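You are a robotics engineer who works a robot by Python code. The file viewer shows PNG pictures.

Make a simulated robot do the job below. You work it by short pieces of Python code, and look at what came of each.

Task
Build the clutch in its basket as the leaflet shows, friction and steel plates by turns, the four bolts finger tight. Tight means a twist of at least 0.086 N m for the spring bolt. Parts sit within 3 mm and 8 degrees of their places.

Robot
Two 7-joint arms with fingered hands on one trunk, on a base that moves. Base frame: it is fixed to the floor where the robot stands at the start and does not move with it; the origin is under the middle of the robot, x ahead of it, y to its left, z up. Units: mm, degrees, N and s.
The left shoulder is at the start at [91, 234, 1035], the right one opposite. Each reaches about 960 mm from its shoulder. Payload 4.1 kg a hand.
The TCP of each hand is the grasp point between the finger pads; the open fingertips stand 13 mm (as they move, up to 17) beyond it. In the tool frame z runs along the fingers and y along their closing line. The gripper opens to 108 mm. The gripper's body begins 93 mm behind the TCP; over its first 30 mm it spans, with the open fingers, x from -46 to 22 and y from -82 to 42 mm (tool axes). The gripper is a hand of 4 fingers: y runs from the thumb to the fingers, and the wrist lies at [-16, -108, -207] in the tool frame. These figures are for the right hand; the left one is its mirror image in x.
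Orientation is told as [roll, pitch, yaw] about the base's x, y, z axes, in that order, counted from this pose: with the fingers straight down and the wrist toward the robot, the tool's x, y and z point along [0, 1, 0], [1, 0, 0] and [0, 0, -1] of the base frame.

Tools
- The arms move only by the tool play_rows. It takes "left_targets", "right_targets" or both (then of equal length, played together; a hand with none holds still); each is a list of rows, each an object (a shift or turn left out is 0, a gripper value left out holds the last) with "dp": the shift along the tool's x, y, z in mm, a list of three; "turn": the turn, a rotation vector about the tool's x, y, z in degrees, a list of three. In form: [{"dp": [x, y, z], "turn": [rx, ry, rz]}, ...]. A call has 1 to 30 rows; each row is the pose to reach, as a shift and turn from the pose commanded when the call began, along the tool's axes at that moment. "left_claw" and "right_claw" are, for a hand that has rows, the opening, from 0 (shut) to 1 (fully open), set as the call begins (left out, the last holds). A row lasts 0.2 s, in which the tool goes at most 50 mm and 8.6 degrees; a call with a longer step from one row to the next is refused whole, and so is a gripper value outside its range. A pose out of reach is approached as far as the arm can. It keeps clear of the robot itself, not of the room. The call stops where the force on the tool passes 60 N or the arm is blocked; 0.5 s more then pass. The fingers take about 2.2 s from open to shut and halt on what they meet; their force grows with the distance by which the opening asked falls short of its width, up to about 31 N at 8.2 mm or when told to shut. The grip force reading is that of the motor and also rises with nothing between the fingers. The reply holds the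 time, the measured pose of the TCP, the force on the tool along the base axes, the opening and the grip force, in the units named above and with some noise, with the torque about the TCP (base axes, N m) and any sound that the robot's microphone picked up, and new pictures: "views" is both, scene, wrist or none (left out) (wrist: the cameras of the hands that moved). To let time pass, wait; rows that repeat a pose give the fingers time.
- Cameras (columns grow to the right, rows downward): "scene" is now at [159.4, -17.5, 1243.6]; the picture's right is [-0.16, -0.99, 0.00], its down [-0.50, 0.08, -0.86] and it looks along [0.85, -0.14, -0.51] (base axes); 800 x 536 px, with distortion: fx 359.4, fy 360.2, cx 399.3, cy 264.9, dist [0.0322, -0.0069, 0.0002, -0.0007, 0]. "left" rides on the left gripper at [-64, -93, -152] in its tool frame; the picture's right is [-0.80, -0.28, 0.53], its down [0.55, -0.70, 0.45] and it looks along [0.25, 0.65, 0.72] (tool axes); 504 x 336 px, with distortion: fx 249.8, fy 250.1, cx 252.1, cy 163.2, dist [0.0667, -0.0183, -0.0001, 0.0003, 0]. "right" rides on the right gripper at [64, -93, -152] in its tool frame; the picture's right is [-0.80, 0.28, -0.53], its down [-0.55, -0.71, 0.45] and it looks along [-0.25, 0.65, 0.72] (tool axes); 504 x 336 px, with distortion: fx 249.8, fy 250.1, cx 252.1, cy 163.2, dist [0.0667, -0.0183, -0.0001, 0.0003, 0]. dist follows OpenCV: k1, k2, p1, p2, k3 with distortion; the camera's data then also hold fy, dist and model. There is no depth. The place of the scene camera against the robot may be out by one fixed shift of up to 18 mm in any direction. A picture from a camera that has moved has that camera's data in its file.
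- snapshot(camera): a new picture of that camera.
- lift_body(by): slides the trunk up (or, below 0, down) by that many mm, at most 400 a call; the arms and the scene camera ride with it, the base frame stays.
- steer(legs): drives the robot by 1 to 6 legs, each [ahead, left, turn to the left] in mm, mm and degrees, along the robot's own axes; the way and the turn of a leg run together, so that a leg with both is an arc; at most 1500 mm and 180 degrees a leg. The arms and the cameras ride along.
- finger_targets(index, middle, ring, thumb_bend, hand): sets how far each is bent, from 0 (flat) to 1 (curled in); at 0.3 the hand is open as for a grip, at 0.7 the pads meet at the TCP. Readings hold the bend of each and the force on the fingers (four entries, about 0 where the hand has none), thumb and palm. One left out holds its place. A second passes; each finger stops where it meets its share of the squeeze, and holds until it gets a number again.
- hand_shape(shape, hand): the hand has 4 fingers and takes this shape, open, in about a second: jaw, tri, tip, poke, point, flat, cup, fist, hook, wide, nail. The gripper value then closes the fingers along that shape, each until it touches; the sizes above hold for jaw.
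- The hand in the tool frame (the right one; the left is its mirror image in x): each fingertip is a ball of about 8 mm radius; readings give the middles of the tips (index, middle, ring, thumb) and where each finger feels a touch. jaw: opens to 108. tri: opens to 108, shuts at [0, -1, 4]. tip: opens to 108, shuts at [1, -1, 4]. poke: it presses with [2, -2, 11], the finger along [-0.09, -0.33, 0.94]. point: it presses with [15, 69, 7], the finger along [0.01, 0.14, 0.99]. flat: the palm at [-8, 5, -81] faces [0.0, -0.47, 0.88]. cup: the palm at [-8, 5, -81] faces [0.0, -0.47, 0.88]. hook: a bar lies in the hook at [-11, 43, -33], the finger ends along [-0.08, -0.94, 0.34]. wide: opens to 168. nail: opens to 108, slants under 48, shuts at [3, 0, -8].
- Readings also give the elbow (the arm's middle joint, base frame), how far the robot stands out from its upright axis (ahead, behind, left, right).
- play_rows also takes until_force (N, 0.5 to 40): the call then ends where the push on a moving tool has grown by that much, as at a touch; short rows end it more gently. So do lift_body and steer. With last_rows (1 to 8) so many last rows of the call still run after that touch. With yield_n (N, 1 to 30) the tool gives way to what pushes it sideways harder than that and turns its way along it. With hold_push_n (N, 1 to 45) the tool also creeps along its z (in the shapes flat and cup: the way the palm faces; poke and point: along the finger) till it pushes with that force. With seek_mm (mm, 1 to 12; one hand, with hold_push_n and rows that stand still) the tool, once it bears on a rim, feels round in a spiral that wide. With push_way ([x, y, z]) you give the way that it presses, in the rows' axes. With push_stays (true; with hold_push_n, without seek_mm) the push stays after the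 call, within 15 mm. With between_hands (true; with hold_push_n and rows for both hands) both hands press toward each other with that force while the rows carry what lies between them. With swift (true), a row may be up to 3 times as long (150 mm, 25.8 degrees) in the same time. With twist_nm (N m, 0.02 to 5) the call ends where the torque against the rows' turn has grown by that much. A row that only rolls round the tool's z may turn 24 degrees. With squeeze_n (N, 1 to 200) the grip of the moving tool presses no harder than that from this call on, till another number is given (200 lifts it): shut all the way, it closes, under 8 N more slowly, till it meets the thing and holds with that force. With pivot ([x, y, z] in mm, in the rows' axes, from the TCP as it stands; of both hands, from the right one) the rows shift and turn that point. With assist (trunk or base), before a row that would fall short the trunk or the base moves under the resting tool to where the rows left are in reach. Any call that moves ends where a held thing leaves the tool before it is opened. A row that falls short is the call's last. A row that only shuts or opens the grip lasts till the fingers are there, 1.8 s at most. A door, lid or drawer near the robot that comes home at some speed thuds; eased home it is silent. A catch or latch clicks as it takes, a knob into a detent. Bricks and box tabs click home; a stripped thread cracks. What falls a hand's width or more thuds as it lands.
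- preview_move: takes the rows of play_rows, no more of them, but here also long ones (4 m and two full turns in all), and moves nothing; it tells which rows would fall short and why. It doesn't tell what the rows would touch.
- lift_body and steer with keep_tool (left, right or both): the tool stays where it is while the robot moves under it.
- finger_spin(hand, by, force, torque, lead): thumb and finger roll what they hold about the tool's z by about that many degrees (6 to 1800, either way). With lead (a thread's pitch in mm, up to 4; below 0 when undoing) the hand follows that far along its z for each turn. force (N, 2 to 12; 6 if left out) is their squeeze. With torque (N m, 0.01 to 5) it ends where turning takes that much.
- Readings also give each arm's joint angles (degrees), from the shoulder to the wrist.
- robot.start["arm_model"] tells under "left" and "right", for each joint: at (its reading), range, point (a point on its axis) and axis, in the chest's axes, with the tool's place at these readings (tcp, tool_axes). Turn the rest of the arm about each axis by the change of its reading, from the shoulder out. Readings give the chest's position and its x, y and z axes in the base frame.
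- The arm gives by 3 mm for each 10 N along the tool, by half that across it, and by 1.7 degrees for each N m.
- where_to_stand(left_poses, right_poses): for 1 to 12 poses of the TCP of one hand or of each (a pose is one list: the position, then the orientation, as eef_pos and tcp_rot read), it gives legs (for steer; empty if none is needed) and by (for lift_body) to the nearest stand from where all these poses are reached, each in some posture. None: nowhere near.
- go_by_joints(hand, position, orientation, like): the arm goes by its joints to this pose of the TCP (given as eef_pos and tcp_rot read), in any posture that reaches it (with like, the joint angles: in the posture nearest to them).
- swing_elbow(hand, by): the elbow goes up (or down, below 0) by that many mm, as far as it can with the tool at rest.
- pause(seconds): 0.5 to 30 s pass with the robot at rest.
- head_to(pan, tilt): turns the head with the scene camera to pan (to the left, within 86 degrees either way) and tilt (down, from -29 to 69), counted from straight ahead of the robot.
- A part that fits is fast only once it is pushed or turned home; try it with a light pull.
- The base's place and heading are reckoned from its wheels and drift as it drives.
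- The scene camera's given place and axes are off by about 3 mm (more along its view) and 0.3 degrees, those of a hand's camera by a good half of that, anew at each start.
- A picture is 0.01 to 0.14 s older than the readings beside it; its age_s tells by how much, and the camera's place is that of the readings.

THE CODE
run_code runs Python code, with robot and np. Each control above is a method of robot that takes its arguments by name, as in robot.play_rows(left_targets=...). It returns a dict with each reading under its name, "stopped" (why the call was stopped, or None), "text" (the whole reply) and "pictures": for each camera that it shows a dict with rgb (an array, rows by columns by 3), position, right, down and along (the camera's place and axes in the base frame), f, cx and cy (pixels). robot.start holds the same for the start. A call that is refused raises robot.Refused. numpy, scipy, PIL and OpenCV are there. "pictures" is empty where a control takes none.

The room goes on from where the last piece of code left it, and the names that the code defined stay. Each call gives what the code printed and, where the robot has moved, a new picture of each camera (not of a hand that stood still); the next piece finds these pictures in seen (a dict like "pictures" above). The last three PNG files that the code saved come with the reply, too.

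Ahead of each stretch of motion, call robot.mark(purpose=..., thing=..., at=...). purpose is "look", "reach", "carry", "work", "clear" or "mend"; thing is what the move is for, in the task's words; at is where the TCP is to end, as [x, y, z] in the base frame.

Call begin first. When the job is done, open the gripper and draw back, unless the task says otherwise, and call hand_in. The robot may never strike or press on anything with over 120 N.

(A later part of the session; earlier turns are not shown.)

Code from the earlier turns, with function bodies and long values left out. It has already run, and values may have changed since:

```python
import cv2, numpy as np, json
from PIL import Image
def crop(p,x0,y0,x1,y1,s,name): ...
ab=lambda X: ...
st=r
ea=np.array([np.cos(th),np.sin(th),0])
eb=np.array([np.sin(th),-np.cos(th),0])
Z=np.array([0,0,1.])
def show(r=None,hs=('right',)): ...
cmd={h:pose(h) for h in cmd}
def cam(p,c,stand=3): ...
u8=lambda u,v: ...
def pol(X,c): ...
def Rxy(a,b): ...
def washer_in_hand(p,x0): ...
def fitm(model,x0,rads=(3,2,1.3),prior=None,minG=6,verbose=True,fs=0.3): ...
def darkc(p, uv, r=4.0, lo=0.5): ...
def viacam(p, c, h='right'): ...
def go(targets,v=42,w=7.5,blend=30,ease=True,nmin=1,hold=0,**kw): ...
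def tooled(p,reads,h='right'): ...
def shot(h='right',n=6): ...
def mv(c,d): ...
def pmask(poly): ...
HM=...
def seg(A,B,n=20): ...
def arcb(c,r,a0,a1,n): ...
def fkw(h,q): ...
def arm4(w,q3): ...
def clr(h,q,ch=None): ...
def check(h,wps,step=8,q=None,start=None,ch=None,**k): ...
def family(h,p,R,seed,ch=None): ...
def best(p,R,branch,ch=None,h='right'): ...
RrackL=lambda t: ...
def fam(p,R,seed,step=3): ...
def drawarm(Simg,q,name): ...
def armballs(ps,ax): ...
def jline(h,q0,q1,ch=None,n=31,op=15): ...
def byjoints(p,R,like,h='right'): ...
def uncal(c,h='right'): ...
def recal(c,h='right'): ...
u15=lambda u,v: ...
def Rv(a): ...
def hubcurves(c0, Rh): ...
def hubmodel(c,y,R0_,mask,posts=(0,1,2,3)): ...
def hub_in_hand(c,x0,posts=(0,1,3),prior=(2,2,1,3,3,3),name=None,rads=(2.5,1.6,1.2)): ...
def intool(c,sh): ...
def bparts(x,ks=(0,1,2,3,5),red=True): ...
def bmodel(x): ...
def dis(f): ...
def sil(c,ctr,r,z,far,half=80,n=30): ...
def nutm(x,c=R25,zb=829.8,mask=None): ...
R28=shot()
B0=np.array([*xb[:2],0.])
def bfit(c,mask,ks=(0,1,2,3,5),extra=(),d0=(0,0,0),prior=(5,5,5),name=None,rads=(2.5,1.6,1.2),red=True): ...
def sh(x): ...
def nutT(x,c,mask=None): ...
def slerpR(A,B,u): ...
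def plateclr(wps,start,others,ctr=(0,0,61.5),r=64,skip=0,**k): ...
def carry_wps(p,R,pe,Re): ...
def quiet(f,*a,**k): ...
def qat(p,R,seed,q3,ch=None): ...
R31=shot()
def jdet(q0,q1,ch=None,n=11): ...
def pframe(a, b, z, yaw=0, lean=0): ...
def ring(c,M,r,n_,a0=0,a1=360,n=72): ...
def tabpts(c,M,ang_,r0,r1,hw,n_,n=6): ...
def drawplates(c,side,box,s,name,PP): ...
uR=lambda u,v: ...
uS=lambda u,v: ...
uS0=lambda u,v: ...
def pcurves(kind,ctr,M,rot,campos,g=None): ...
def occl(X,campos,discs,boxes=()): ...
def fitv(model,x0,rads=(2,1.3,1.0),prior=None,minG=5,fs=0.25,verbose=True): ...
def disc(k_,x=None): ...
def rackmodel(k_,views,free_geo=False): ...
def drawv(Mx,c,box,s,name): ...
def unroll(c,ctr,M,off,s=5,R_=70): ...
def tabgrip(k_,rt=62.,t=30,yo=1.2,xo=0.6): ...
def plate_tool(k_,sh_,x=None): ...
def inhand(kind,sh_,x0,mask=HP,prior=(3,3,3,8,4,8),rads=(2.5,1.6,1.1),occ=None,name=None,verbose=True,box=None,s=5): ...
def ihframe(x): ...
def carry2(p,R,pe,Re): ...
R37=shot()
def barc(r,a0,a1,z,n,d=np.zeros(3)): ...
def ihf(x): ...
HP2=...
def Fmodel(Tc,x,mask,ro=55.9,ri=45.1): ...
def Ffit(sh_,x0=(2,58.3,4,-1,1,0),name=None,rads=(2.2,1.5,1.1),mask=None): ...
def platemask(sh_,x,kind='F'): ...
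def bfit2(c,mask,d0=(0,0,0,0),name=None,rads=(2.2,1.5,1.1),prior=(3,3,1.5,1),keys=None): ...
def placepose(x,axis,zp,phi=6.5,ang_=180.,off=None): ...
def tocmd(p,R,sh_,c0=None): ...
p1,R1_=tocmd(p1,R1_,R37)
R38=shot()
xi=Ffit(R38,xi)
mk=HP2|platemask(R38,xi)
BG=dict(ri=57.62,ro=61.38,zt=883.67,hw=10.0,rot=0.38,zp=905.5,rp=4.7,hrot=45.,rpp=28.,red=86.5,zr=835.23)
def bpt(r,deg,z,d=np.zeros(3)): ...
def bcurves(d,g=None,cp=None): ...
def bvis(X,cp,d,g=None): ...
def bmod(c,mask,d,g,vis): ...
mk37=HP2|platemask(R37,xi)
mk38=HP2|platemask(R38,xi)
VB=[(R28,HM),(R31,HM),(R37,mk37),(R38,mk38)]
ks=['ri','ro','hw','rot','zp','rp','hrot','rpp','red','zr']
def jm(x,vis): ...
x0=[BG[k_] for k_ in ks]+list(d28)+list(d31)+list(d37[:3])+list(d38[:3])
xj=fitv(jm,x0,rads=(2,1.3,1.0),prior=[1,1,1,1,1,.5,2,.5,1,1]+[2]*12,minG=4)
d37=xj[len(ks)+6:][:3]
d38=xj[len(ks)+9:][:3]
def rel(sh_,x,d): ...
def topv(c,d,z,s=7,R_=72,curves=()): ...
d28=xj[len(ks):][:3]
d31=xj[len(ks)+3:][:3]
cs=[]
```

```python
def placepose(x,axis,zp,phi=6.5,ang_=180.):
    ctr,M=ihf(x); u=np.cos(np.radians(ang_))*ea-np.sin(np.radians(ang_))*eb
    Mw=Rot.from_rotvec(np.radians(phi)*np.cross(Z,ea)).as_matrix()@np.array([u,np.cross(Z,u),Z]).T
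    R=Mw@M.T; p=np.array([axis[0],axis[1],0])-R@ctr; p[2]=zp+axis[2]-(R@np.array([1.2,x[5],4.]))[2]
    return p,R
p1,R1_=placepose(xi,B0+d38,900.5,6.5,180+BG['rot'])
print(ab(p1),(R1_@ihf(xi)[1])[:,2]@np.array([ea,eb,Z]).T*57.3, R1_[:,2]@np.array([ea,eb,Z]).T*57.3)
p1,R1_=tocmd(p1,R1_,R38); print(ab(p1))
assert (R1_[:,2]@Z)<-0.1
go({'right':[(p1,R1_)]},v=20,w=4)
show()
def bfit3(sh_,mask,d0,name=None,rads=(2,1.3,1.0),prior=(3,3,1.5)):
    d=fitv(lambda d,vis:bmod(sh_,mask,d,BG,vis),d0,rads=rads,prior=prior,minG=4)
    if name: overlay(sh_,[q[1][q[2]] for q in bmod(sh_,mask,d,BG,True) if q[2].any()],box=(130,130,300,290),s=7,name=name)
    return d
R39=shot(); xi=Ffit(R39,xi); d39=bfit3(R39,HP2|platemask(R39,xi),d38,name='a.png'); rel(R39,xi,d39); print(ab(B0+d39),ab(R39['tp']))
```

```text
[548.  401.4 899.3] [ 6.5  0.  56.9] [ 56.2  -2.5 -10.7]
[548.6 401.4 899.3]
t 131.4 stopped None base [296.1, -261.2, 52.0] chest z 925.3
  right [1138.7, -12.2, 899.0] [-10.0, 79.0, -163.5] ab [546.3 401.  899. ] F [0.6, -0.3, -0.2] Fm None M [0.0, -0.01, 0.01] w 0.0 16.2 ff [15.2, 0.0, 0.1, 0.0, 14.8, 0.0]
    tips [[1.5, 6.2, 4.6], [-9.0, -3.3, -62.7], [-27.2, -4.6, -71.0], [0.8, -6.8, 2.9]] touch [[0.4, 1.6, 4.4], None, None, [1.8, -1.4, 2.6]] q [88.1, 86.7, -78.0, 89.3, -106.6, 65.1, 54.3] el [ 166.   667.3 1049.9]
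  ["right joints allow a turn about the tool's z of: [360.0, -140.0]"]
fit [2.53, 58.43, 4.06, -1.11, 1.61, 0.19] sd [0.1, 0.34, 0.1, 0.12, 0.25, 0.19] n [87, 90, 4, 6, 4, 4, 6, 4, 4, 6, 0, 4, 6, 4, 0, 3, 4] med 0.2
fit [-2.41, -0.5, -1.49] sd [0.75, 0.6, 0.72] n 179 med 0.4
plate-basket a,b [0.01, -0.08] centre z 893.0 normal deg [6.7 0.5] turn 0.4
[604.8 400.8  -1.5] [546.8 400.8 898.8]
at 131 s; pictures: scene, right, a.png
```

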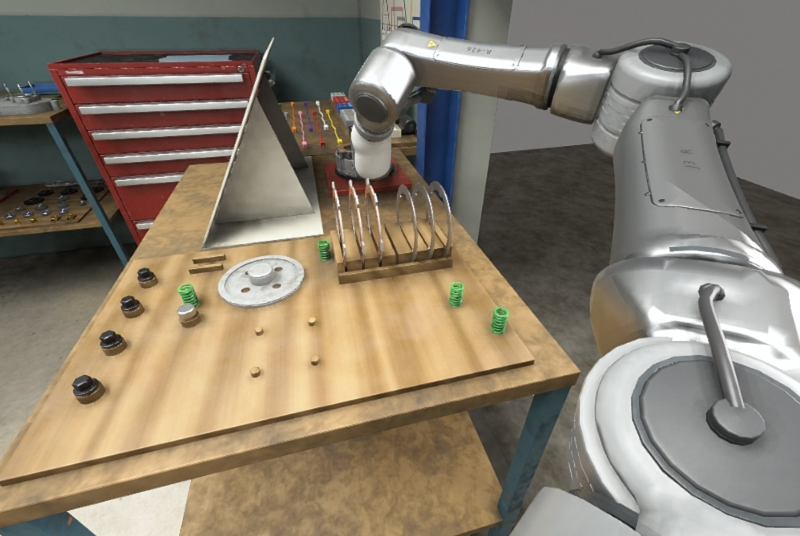

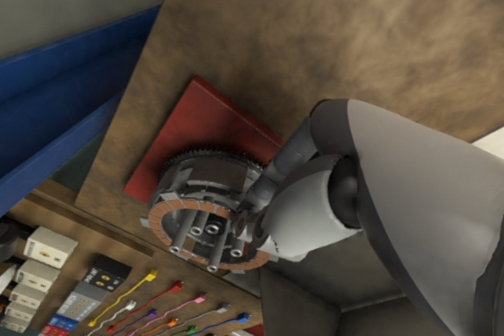

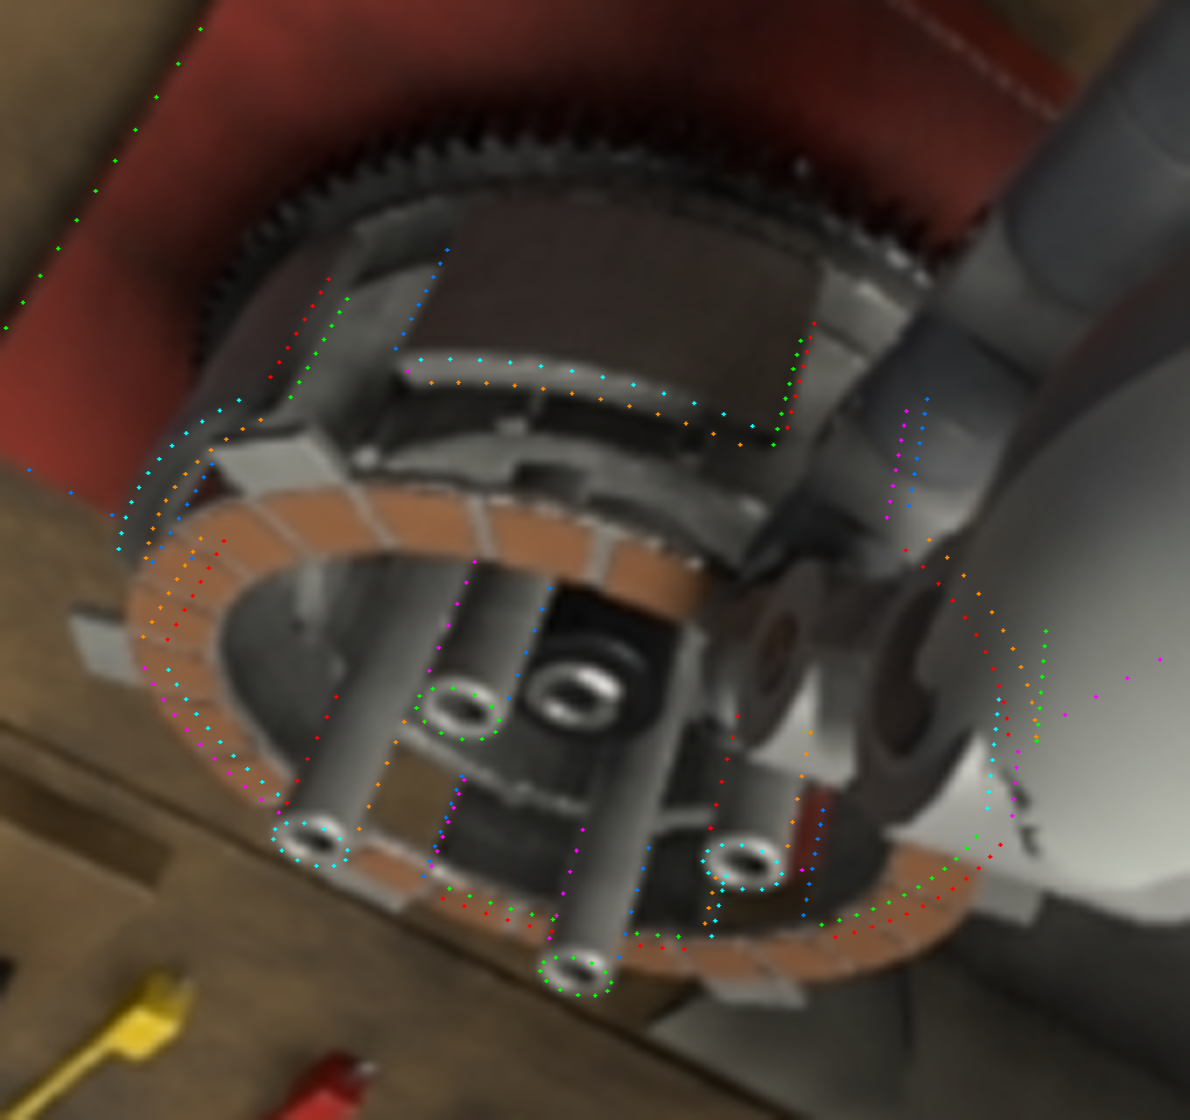

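```python
p,R=cmd['right']
go({'right':[(p-[0,0,13],R)]},v=3.5,ease=False,until_force=2.5)
show()
R40=shot(); xi2=Ffit(R40,xi); d40=bfit3(R40,HP2|platemask(R40,xi2),d39,name='a.png'); rel(R40,xi2,d40); print(ab(B0+d40),ab(R40['tp']))
```

```text
t 132.7 stopped None base [296.1, -261.2, 52.0] chest z 925.3
  right [1140.8, -11.5, 887.5] [-9.8, 79.2, -163.5] ab [548.5 401.2 887.5] F [-0.4, -0.3, -0.2] Fm None M [-0.04, 0.04, 0.0] w 0.0 16.1 ff [15.2, 0.0, 0.0, 0.0, 15.0, 0.1]
    tips [[1.5, 6.2, 4.6], [-9.0, -3.3, -62.7], [-27.2, -4.6, -71.0], [0.8, -6.8, 2.9]] touch [[1.0, 0.5, 4.1], None, None, [0.7, -1.3, 2.5]] q [87.0, 86.6, -78.2, 89.7, -107.4, 64.0, 55.2] el [ 166.1  665.6 1045.6]
  ["right joints allow a turn about the tool's z of: [360.0, -140.0]"]
fit [2.51, 58.58, 4.11, -1.1, 1.54, 0.27] sd [0.1, 0.33, 0.1, 0.13, 0.28, 0.19] n [85, 83, 4, 6, 4, 4, 5, 2, 4, 4, 4, 3, 6, 3, 0, 3, 3] med 0.2
fit [-2.44, -0.57, -1.32] sd [0.9, 0.61, 0.69] n 191 med 0.42
plate-basket a,b [1.53, 0.07] centre z 881.4 normal deg [6.7 0.5] turn 0.5
[604.8 400.8  -1.3] [548.1 401.  887.5]
at 133 s; pictures: scene, right, a.png
```

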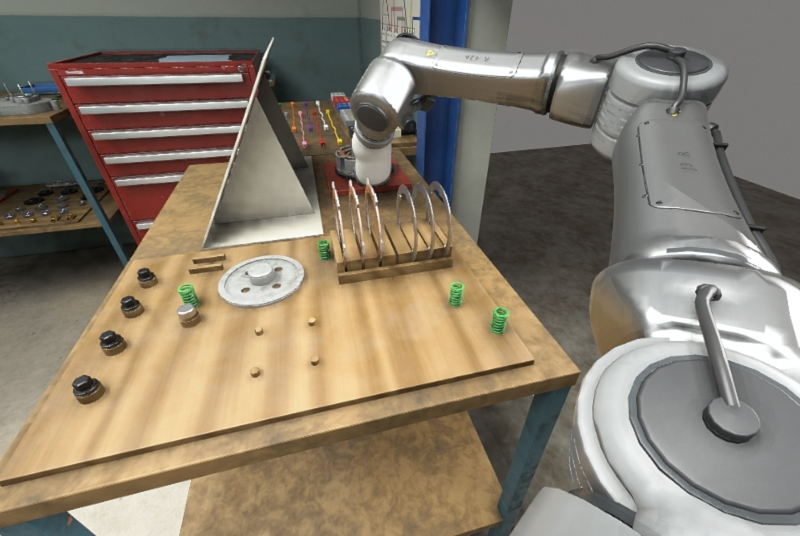

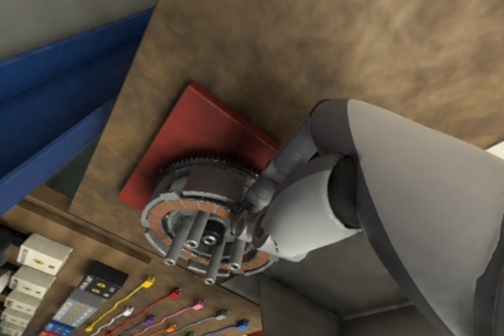

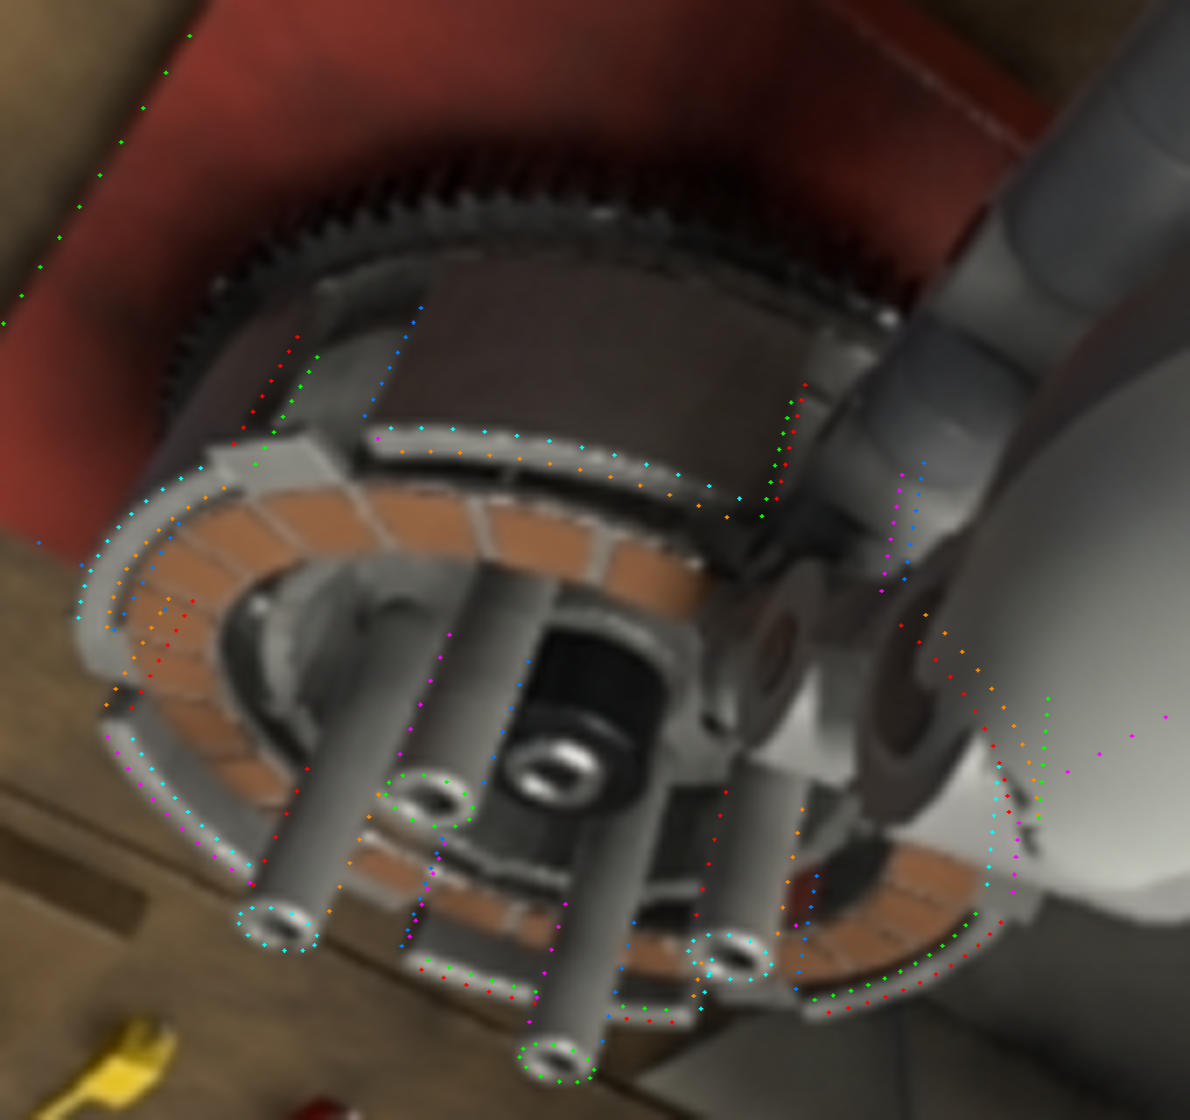

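```python
p,R=cmd['right']
go({'right':[(p-ea*0.9-[0,0,2],R),(p-ea*0.9-[0,0,14],R)]},v=3.,ease=False,blend=0,until_force=2.5)
show(); print(ab(cmd['right'][0]))
R41=shot(); xi2=Ffit(R41,xi); d41=bfit3(R41,HP2|platemask(R41,xi2),d40); rel(R41,xi2,d41); print(ab(B0+d41),ab(R41['tp']))
crop(R41,125,140,300,300,7,'a.png');
```

```text
t 134.0 stopped stopped in row 4 (right hand): the force on the tool changed by as much as was asked; the commanded pose now lies on the row's line, as far along as the tool got base [296.1, -261.2, 52.0] chest z 925.3
  right [1139.8, -12.6, 881.4] [-9.9, 79.1, -163.5] ab [547.2 401.8 881.4] F [0.0, 0.3, 0.0] Fm None M [0.01, 0.02, 0.02] w 0.0 15.7 ff [15.2, 0.0, 0.0, 0.1, 14.9, 0.0]
    tips [[2.1, 4.9, 5.3], [-9.0, -3.3, -62.7], [-27.2, -4.6, -71.0], [0.8, -6.8, 2.9]] touch [[2.4, 1.3, 4.7], None, None, [1.0, -1.2, 4.5]] q [86.4, 86.6, -78.2, 90.1, -107.8, 63.6, 55.7] el [ 163.8  668.  1042.9]
  ["right joints allow a turn about the tool's z of: [360.0, -140.0]", "stopped in row 4 (right hand): the force on the tool changed by as much as was asked; the commanded pose now lies on the row's line, as far along as the tool got"]
[547.7 401.4 881.5]
fit [2.03, 58.49, 5.89, 0.83, 1.39, 0.12] sd [0.11, 0.29, 0.1, 0.14, 0.24, 0.19] n [81, 85, 4, 6, 4, 4, 3, 1, 4, 5, 4, 4, 5, 3, 0, 5, 4] med 0.18
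fit [-2.47, -0.68, -1.97] sd [1.07, 0.77, 0.67] n 157 med 0.41
plate-basket a,b [0.88, -0.25] centre z 877.4 normal deg [4.9 2.5] turn 0.5
[604.7 400.9  -2. ] [547.3 401.1 881. ]
at 134 s; pictures: scene, right, a.png
```

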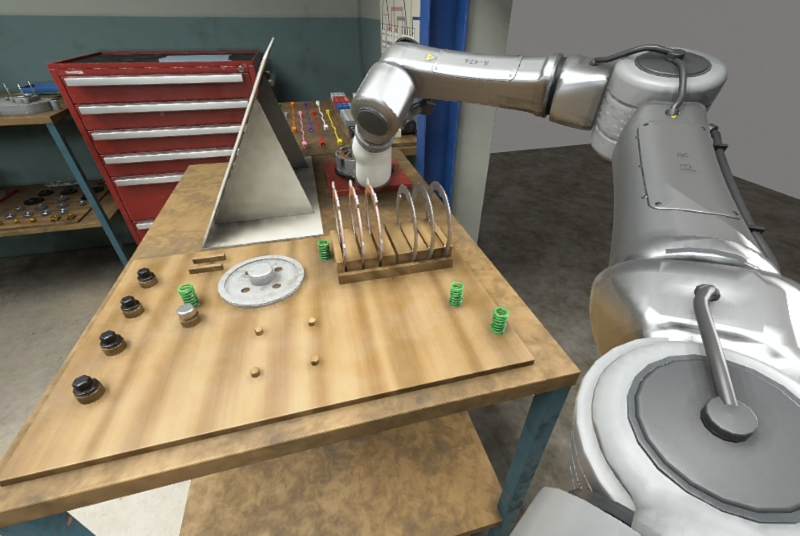

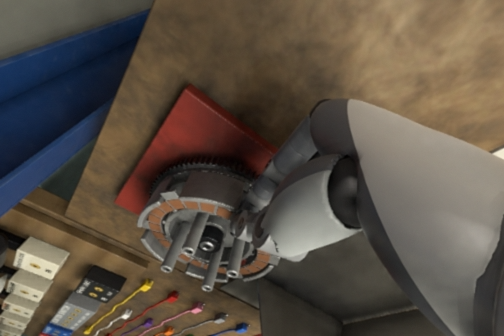

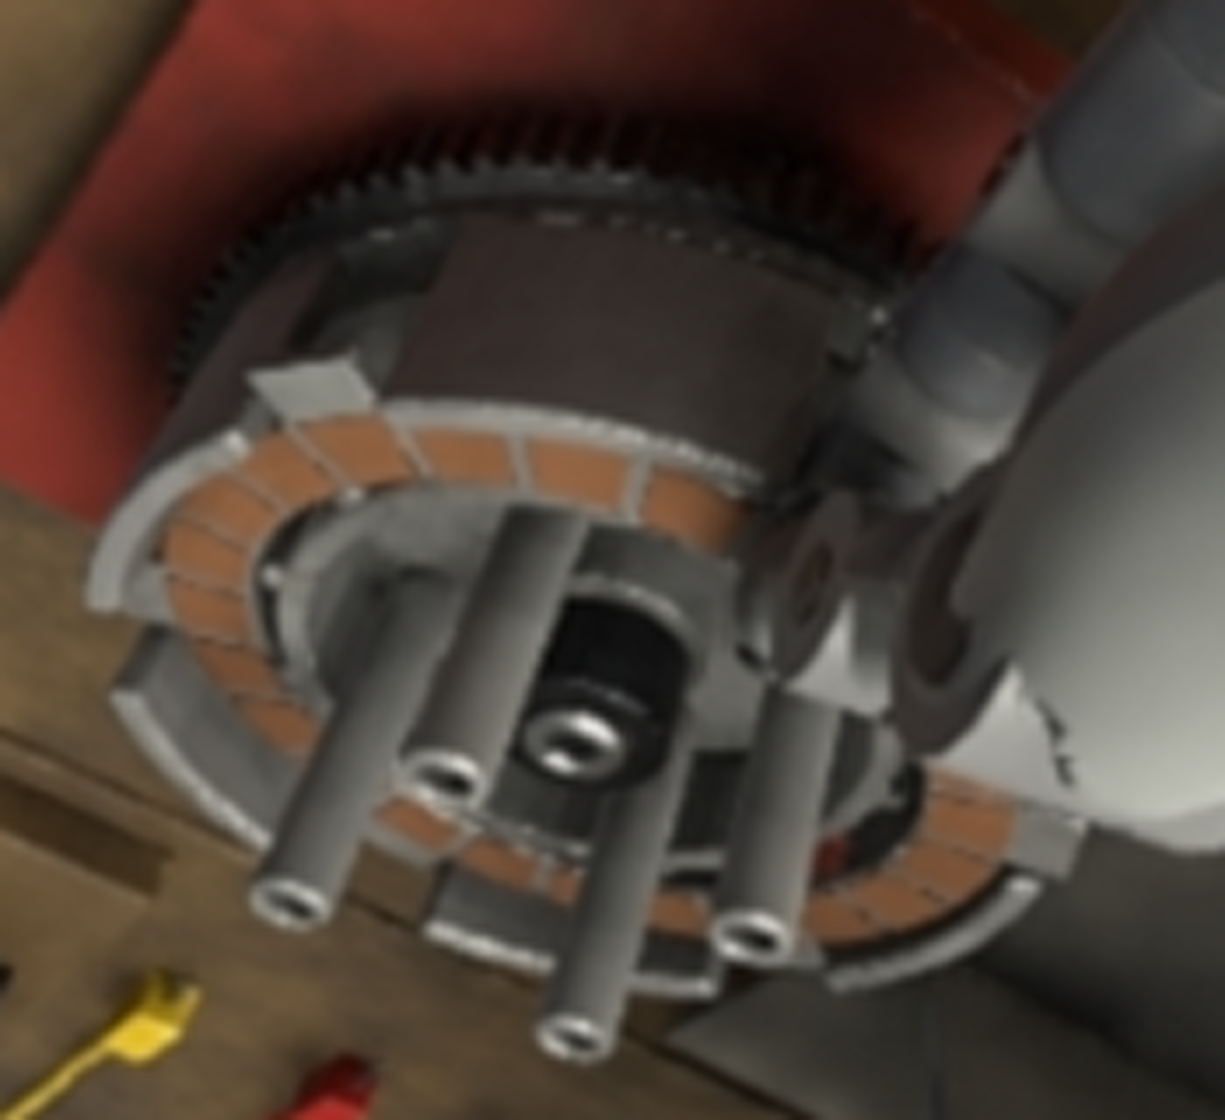

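```python
def drumcurves(d,z=875.3):
    out=[bpt(37.1,np.arange(0,360,4.),z,d),bpt(40.5,np.arange(0,360,4.),z,d)]
    out.append(np.concatenate([bpt(r_,BG['hrot']+30*np.arange(12.),z,d) for r_ in (42,43.8)]))
    return out
ctr,M=ihf(xi2); cw=R41['tp']+R41['tR']@ctr; Mw=R41['tR']@M
im=R41.copy(); im['rgb']=np.clip(255*(R41['rgb']/255.)**0.7,0,255).astype(np.uint8)
overlay(im,drumcurves(d41)+[ring(cw,Mw,45.2,-1.3)],box=(135,185,290,285),s=10,name='a.png')
crop(im,135,185,290,285,10,'b.png');
```

```text
at 134 s; pictures: a.png, b.png
```

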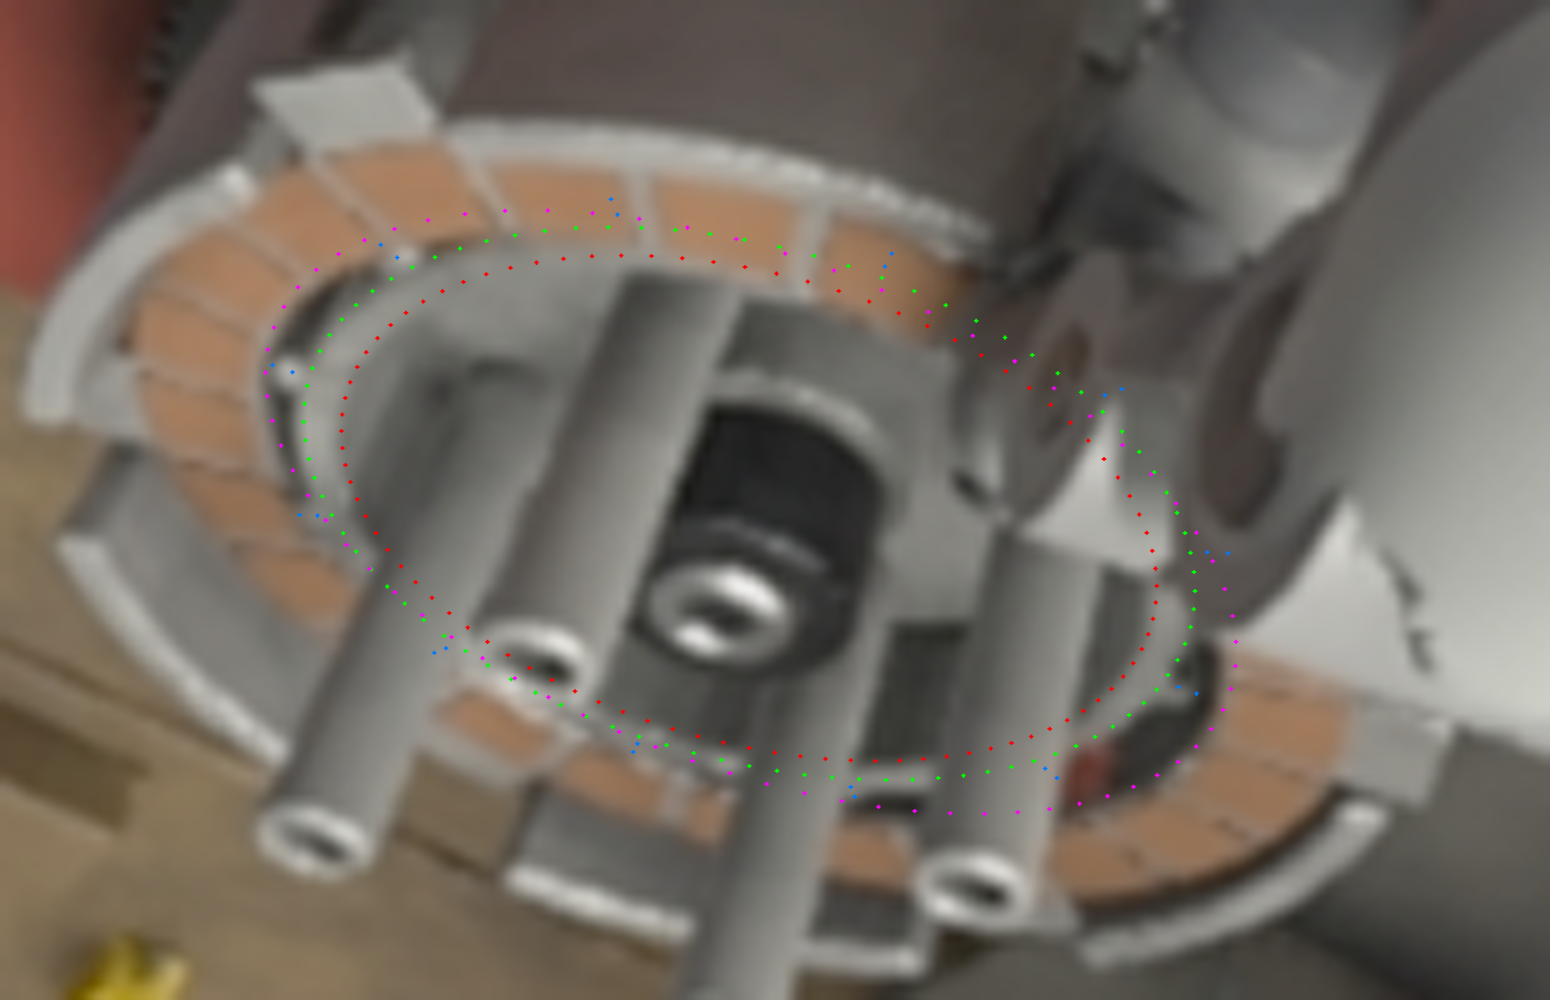

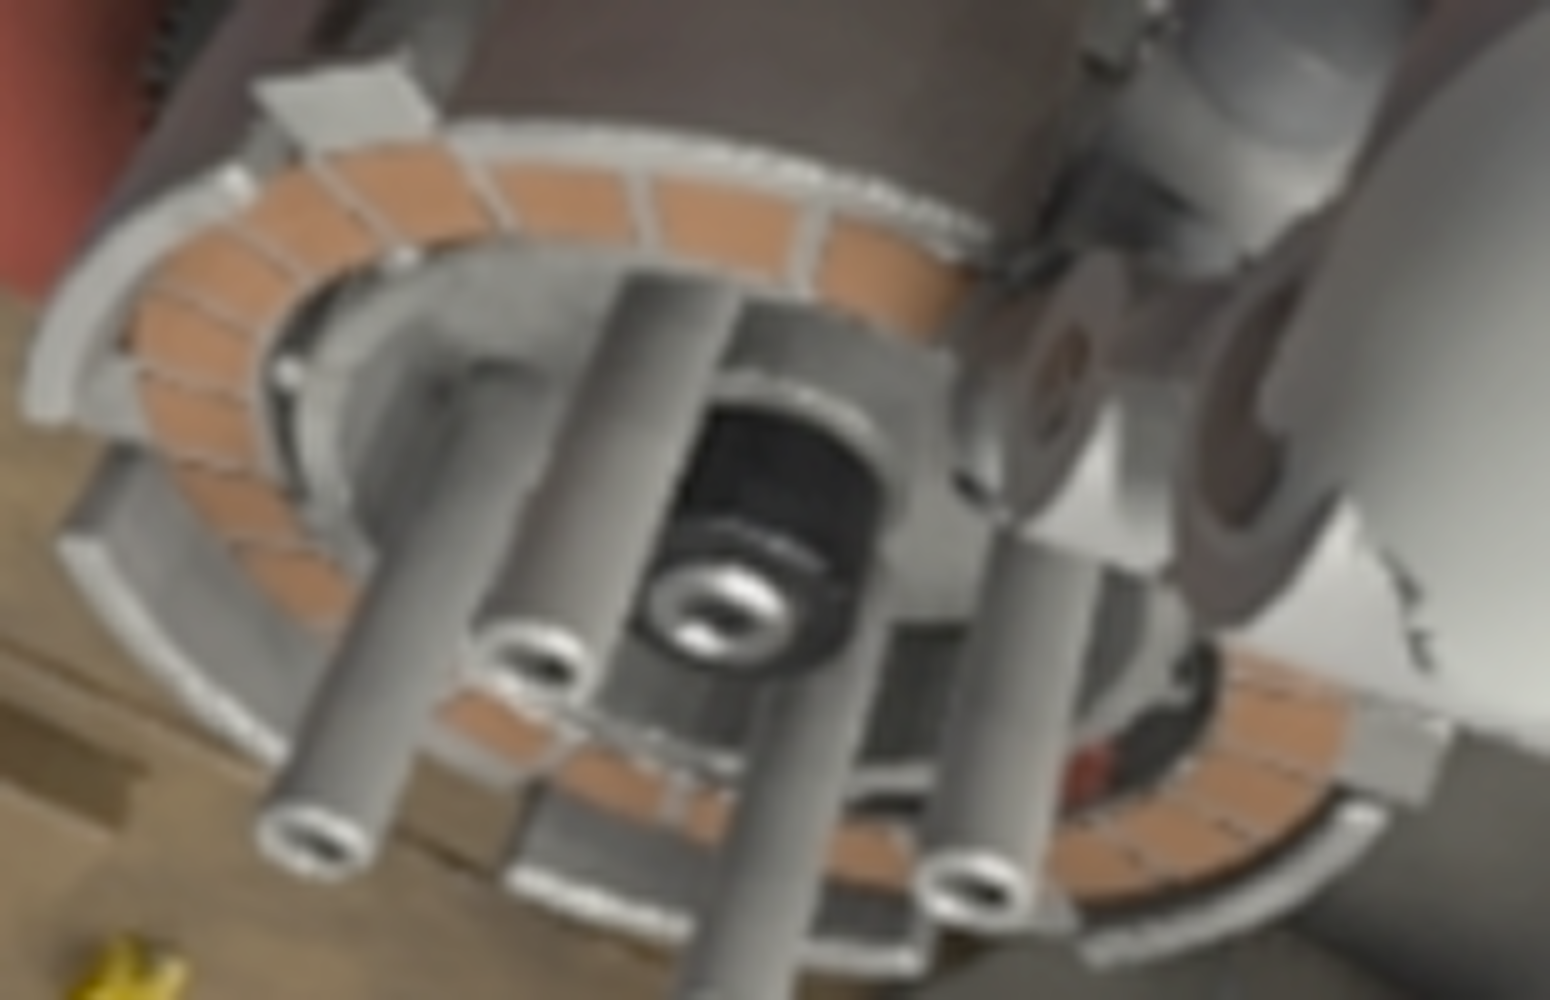

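```python
p,R=cmd['right']
go({'right':[(p-[0,0,2],R)]},v=2.,ease=False,hold=3)
show(); Fm=np.array(st['right_mean force']); print('F a,b,z',Fm@ea,Fm@eb,Fm[2]); print(st['text'].split('right_moment')[1][:30])
R42=shot(); xi3=Ffit(R42,xi2); d42=bfit3(R42,HP2|platemask(R42,xi3),d41); rel(R42,xi3,d42); print(ab(B0+d42),ab(R42['tp']))
im=R42.copy(); im['rgb']=np.clip(255*(R42['rgb']/255.)**0.7,0,255).astype(np.uint8)
crop(im,135,160,300,290,9,'b.png');
```

```text
t 135.5 stopped None base [296.1, -261.2, 52.0] chest z 925.3
  right [1140.4, -11.8, 880.2] [-10.0, 79.2, -163.6] ab [548.1 401.3 880.2] F [-0.2, 2.3, 1.7] Fm [-0.39, 2.18, 1.02] M [0.04, 0.03, 0.0] w 0.0 16.6 ff [14.6, 0.0, 0.1, 0.0, 15.7, 0.0]
    tips [[2.1, 4.9, 5.3], [-9.0, -3.3, -62.7], [-27.2, -4.6, -71.0], [0.8, -6.8, 2.9]] touch [[1.9, 2.0, 4.6], None, None, [0.8, -2.3, 3.6]] q [86.2, 86.7, -78.2, 90.2, -107.9, 63.4, 55.8] el [ 167.9  665.4 1041.3]
  ["right joints allow a turn about the tool's z of: [360.0, -140.0]"]
F a,b,z 0.5304031534246302 -2.150156388460432 1.02
: [0.04, 0.03, 0.0]
right_grip
fit [1.93, 58.61, 6.87, 2.01, 1.51, 0.16] sd [0.11, 0.29, 0.11, 0.14, 0.24, 0.2] n [71, 85, 4, 6, 4, 4, 1, 1, 4, 4, 4, 4, 6, 4, 4, 6, 4] med 0.2
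fit [-2.07, -0.12, -1.79] sd [0.96, 0.7, 0.6] n 162 med 0.35
plate-basket a,b [0.6, 0.04] centre z 876.8 normal deg [4.  3.7] turn 0.4
[605.3 400.6  -1.8] [547.5 401.2 879.6]
at 135 s; pictures: scene, b.png
```

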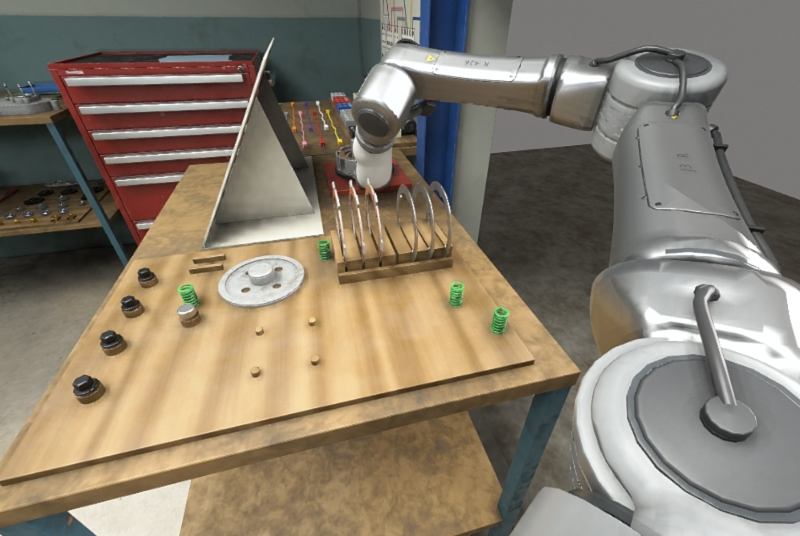

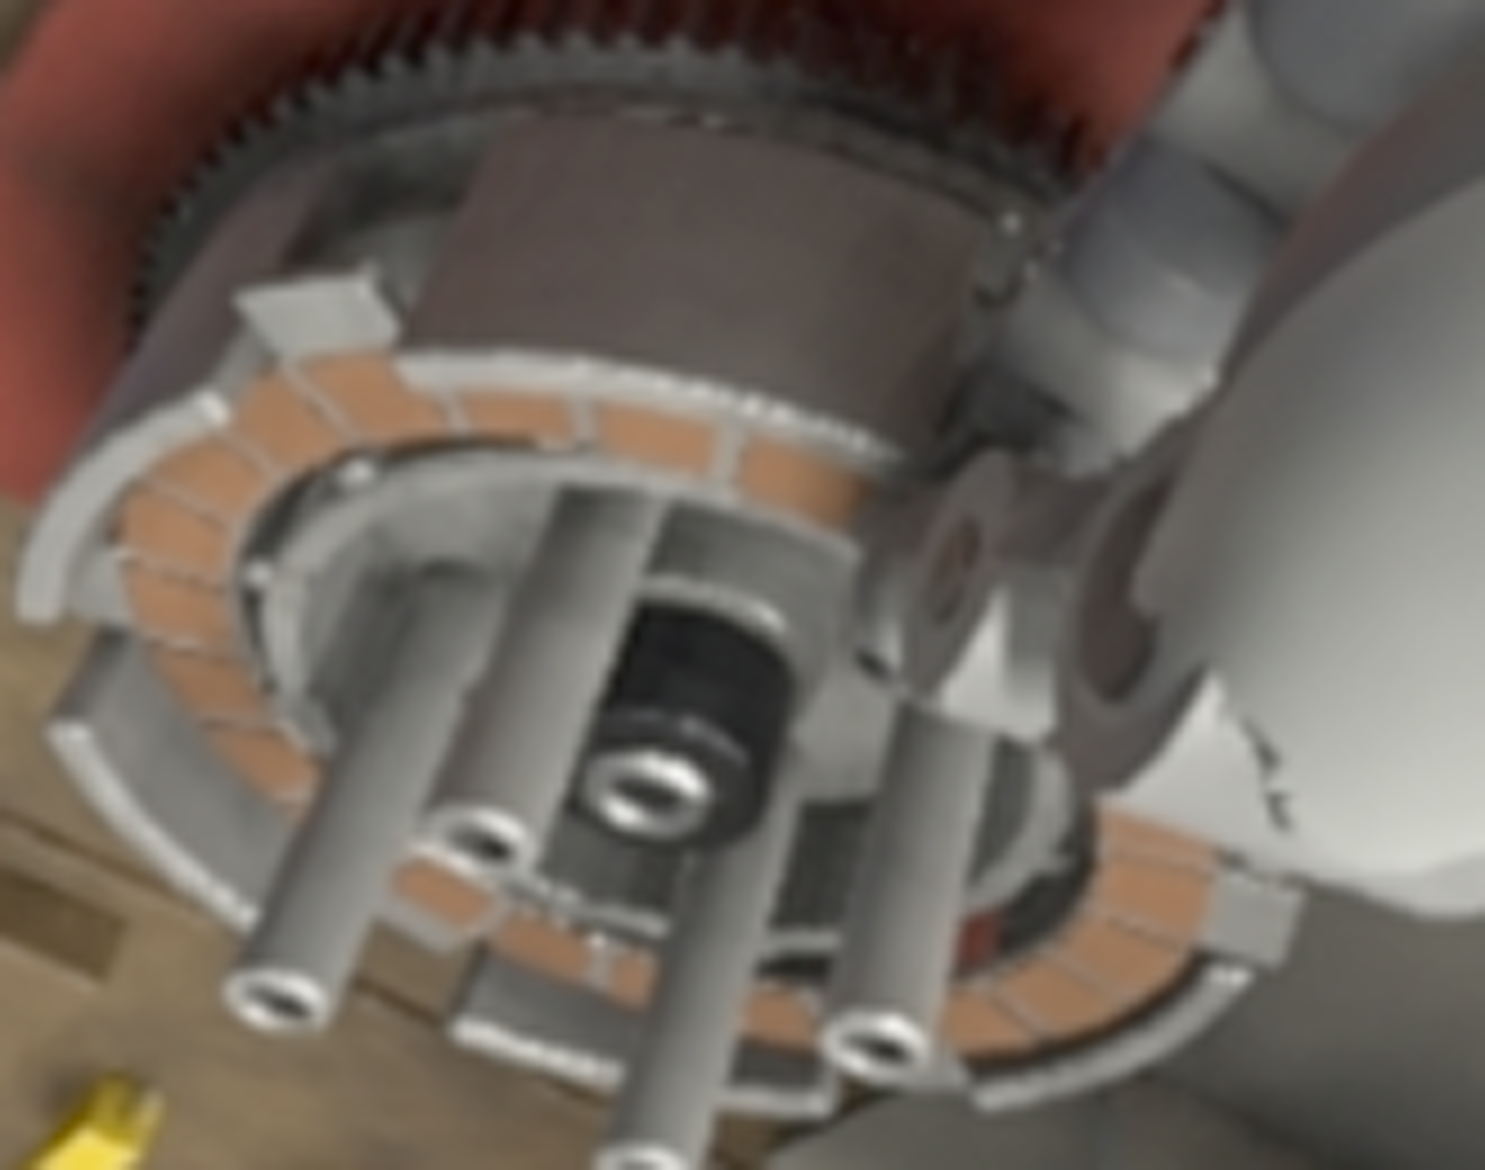

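```python
p,R=cmd['right']
go({'right':[(p+0.6*ea-1.2*eb,R)]},v=2.,ease=False,hold=3)
show(); Fm=np.array(st['right_mean force']); print('F a,b,z',Fm@ea,Fm@eb,Fm[2])
R43=shot(); xi3=Ffit(R43,xi3,rads=(3,2,1.2)); d43=bfit3(R43,HP2|platemask(R43,xi3),d42); rel(R43,xi3,d43); print(ab(B0+d43),ab(R43['tp']))
def bright(c,g=0.7):
    im=dict(c); im['rgb']=np.clip(255*(c['rgb']/255.)**g,0,255).astype(np.uint8); return im
crop(bright(R43),135,160,300,290,9,'b.png');
```

```text
t 136.8 stopped None base [296.1, -261.2, 52.0] chest z 925.3
  right [1141.1, -11.3, 879.0] [-9.9, 79.2, -163.5] ab [548.9 401.1 879. ] F [-0.4, -0.3, 0.5] Fm [-0.18, 0.32, 0.08] M [-0.01, 0.0, -0.01] w 0.0 16.0 ff [15.4, 0.0, 0.0, 0.0, 15.2, 0.1]
    tips [[2.1, 4.9, 5.3], [-9.0, -3.3, -62.7], [-27.2, -4.6, -71.0], [0.8, -6.8, 2.9]] touch [[2.5, 1.4, 4.5], None, None, [0.6, -0.9, 3.6]] q [86.3, 86.4, -78.2, 90.1, -108.0, 63.5, 55.9] el [ 167.3  667.1 1041.5]
  ["right joints allow a turn about the tool's z of: [360.0, -140.0]"]
F a,b,z -0.03428245659141208 -0.3655471421992763 0.08
fit [2.37, 58.56, 5.38, 0.11, 1.78, 0.24] sd [0.11, 0.31, 0.12, 0.14, 0.3, 0.2] n [75, 82, 4, 6, 4, 4, 1, 1, 4, 4, 4, 3, 5, 3, 0, 5, 4] med 0.25
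fit [-1.85, -0.91, -2.14] sd [0.76, 0.54, 0.42] n 177 med 0.35
plate-basket a,b [1.29, -0.83] centre z 874.8 normal deg [5.4 1.8] turn 0.2
[605.1 401.4  -2.1] [548.2 400.8 878.7]
at 137 s; pictures: scene, b.png
```

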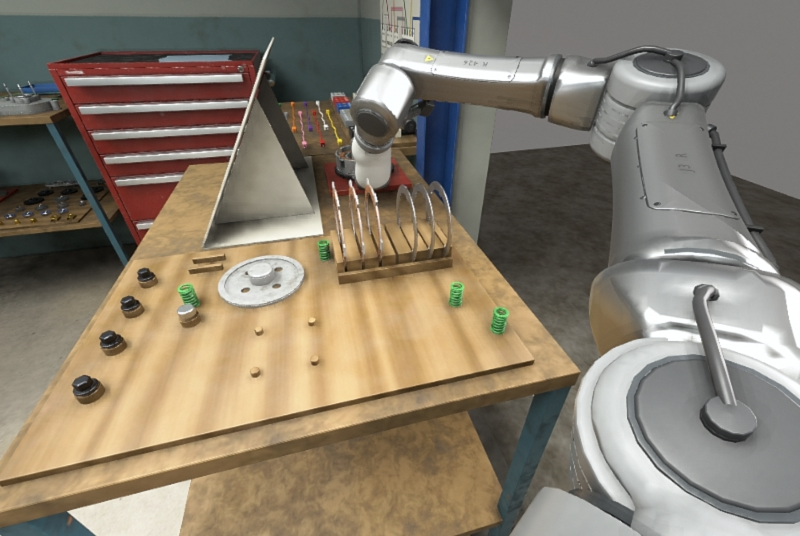

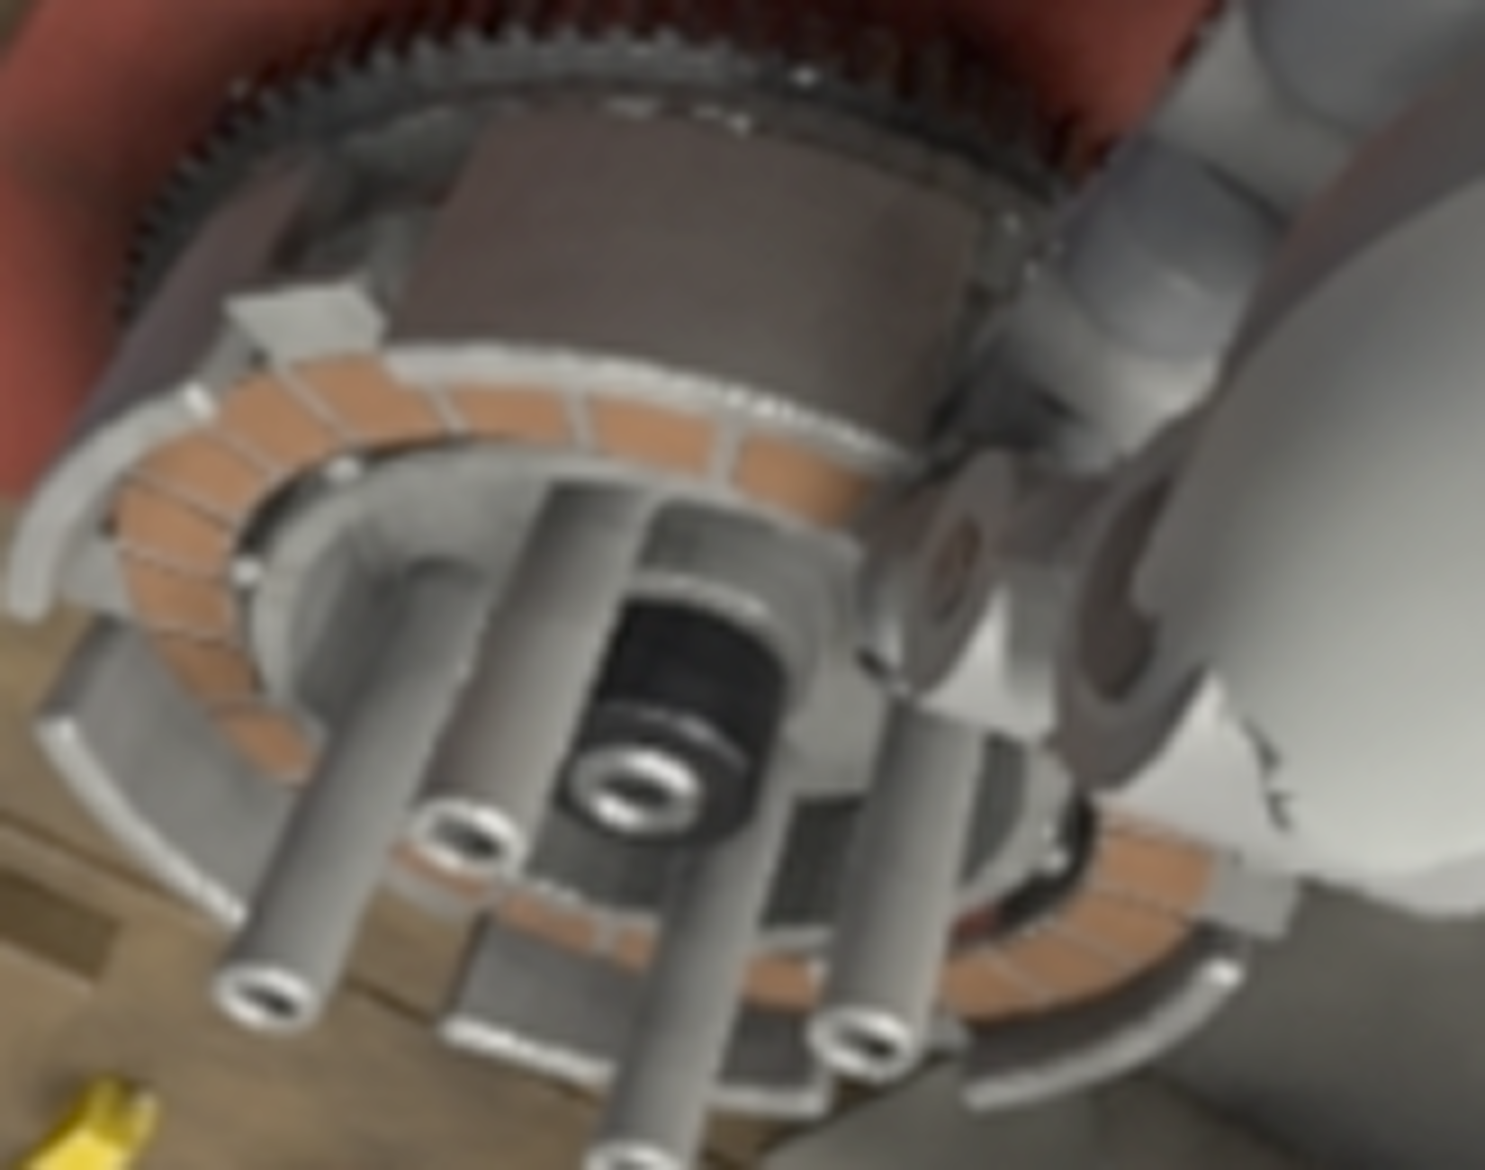

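```python
p,R=cmd['right']
go({'right':[(p-[0,0,7]-0.2*eb,R)]},v=2.4,ease=False,until_force=2.5)
show(); print(ab(cmd['right'][0]))
R44=shot(); xi3=Ffit(R44,xi3,rads=(3,2,1.2)); d44=bfit3(R44,HP2|platemask(R44,xi3),d43); rel(R44,xi3,d44); print(ab(B0+d44),ab(R44['tp']))
crop(bright(R44),135,160,300,290,9,'b.png');
```

```text
t 137.9 stopped None base [296.1, -261.2, 52.0] chest z 925.3
  right [1140.8, -10.2, 871.4] [-9.9, 79.2, -163.6] ab [549.1 400.  871.4] F [0.6, -0.9, -0.4] Fm None M [-0.01, -0.01, 0.02] w 0.0 16.0 ff [15.9, 0.0, 0.0, 0.1, 15.2, 0.0]
    tips [[2.1, 4.9, 5.3], [-9.0, -3.3, -62.7], [-27.2, -4.6, -71.0], [0.8, -6.8, 2.9]] touch [[2.2, 1.3, 3.6], None, None, [1.7, -1.3, 3.5]] q [85.6, 86.3, -78.3, 90.3, -108.5, 62.9, 56.4] el [ 164.5  667.2 1037.9]
  ["right joints allow a turn about the tool's z of: [360.0, -140.0]"]
[548.3 400.  872.5]
fit [2.48, 58.6, 5.31, 0.21, 1.94, 0.16] sd [0.12, 0.33, 0.18, 0.15, 0.29, 0.22] n [45, 36, 4, 6, 4, 4, 2, 0, 3, 1, 4, 4, 4, 4, 0, 5, 4] med 0.22
fit [-2.2, 0.02, -2.62] sd [0.79, 0.64, 0.43] n 201 med 0.38
plate-basket a,b [2.05, -0.87] centre z 868.3 normal deg [5.4 1.9] turn 0.1
[605.2 400.4  -2.6] [549.  399.7 871.7]
at 138 s; pictures: scene, right, b.png
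```

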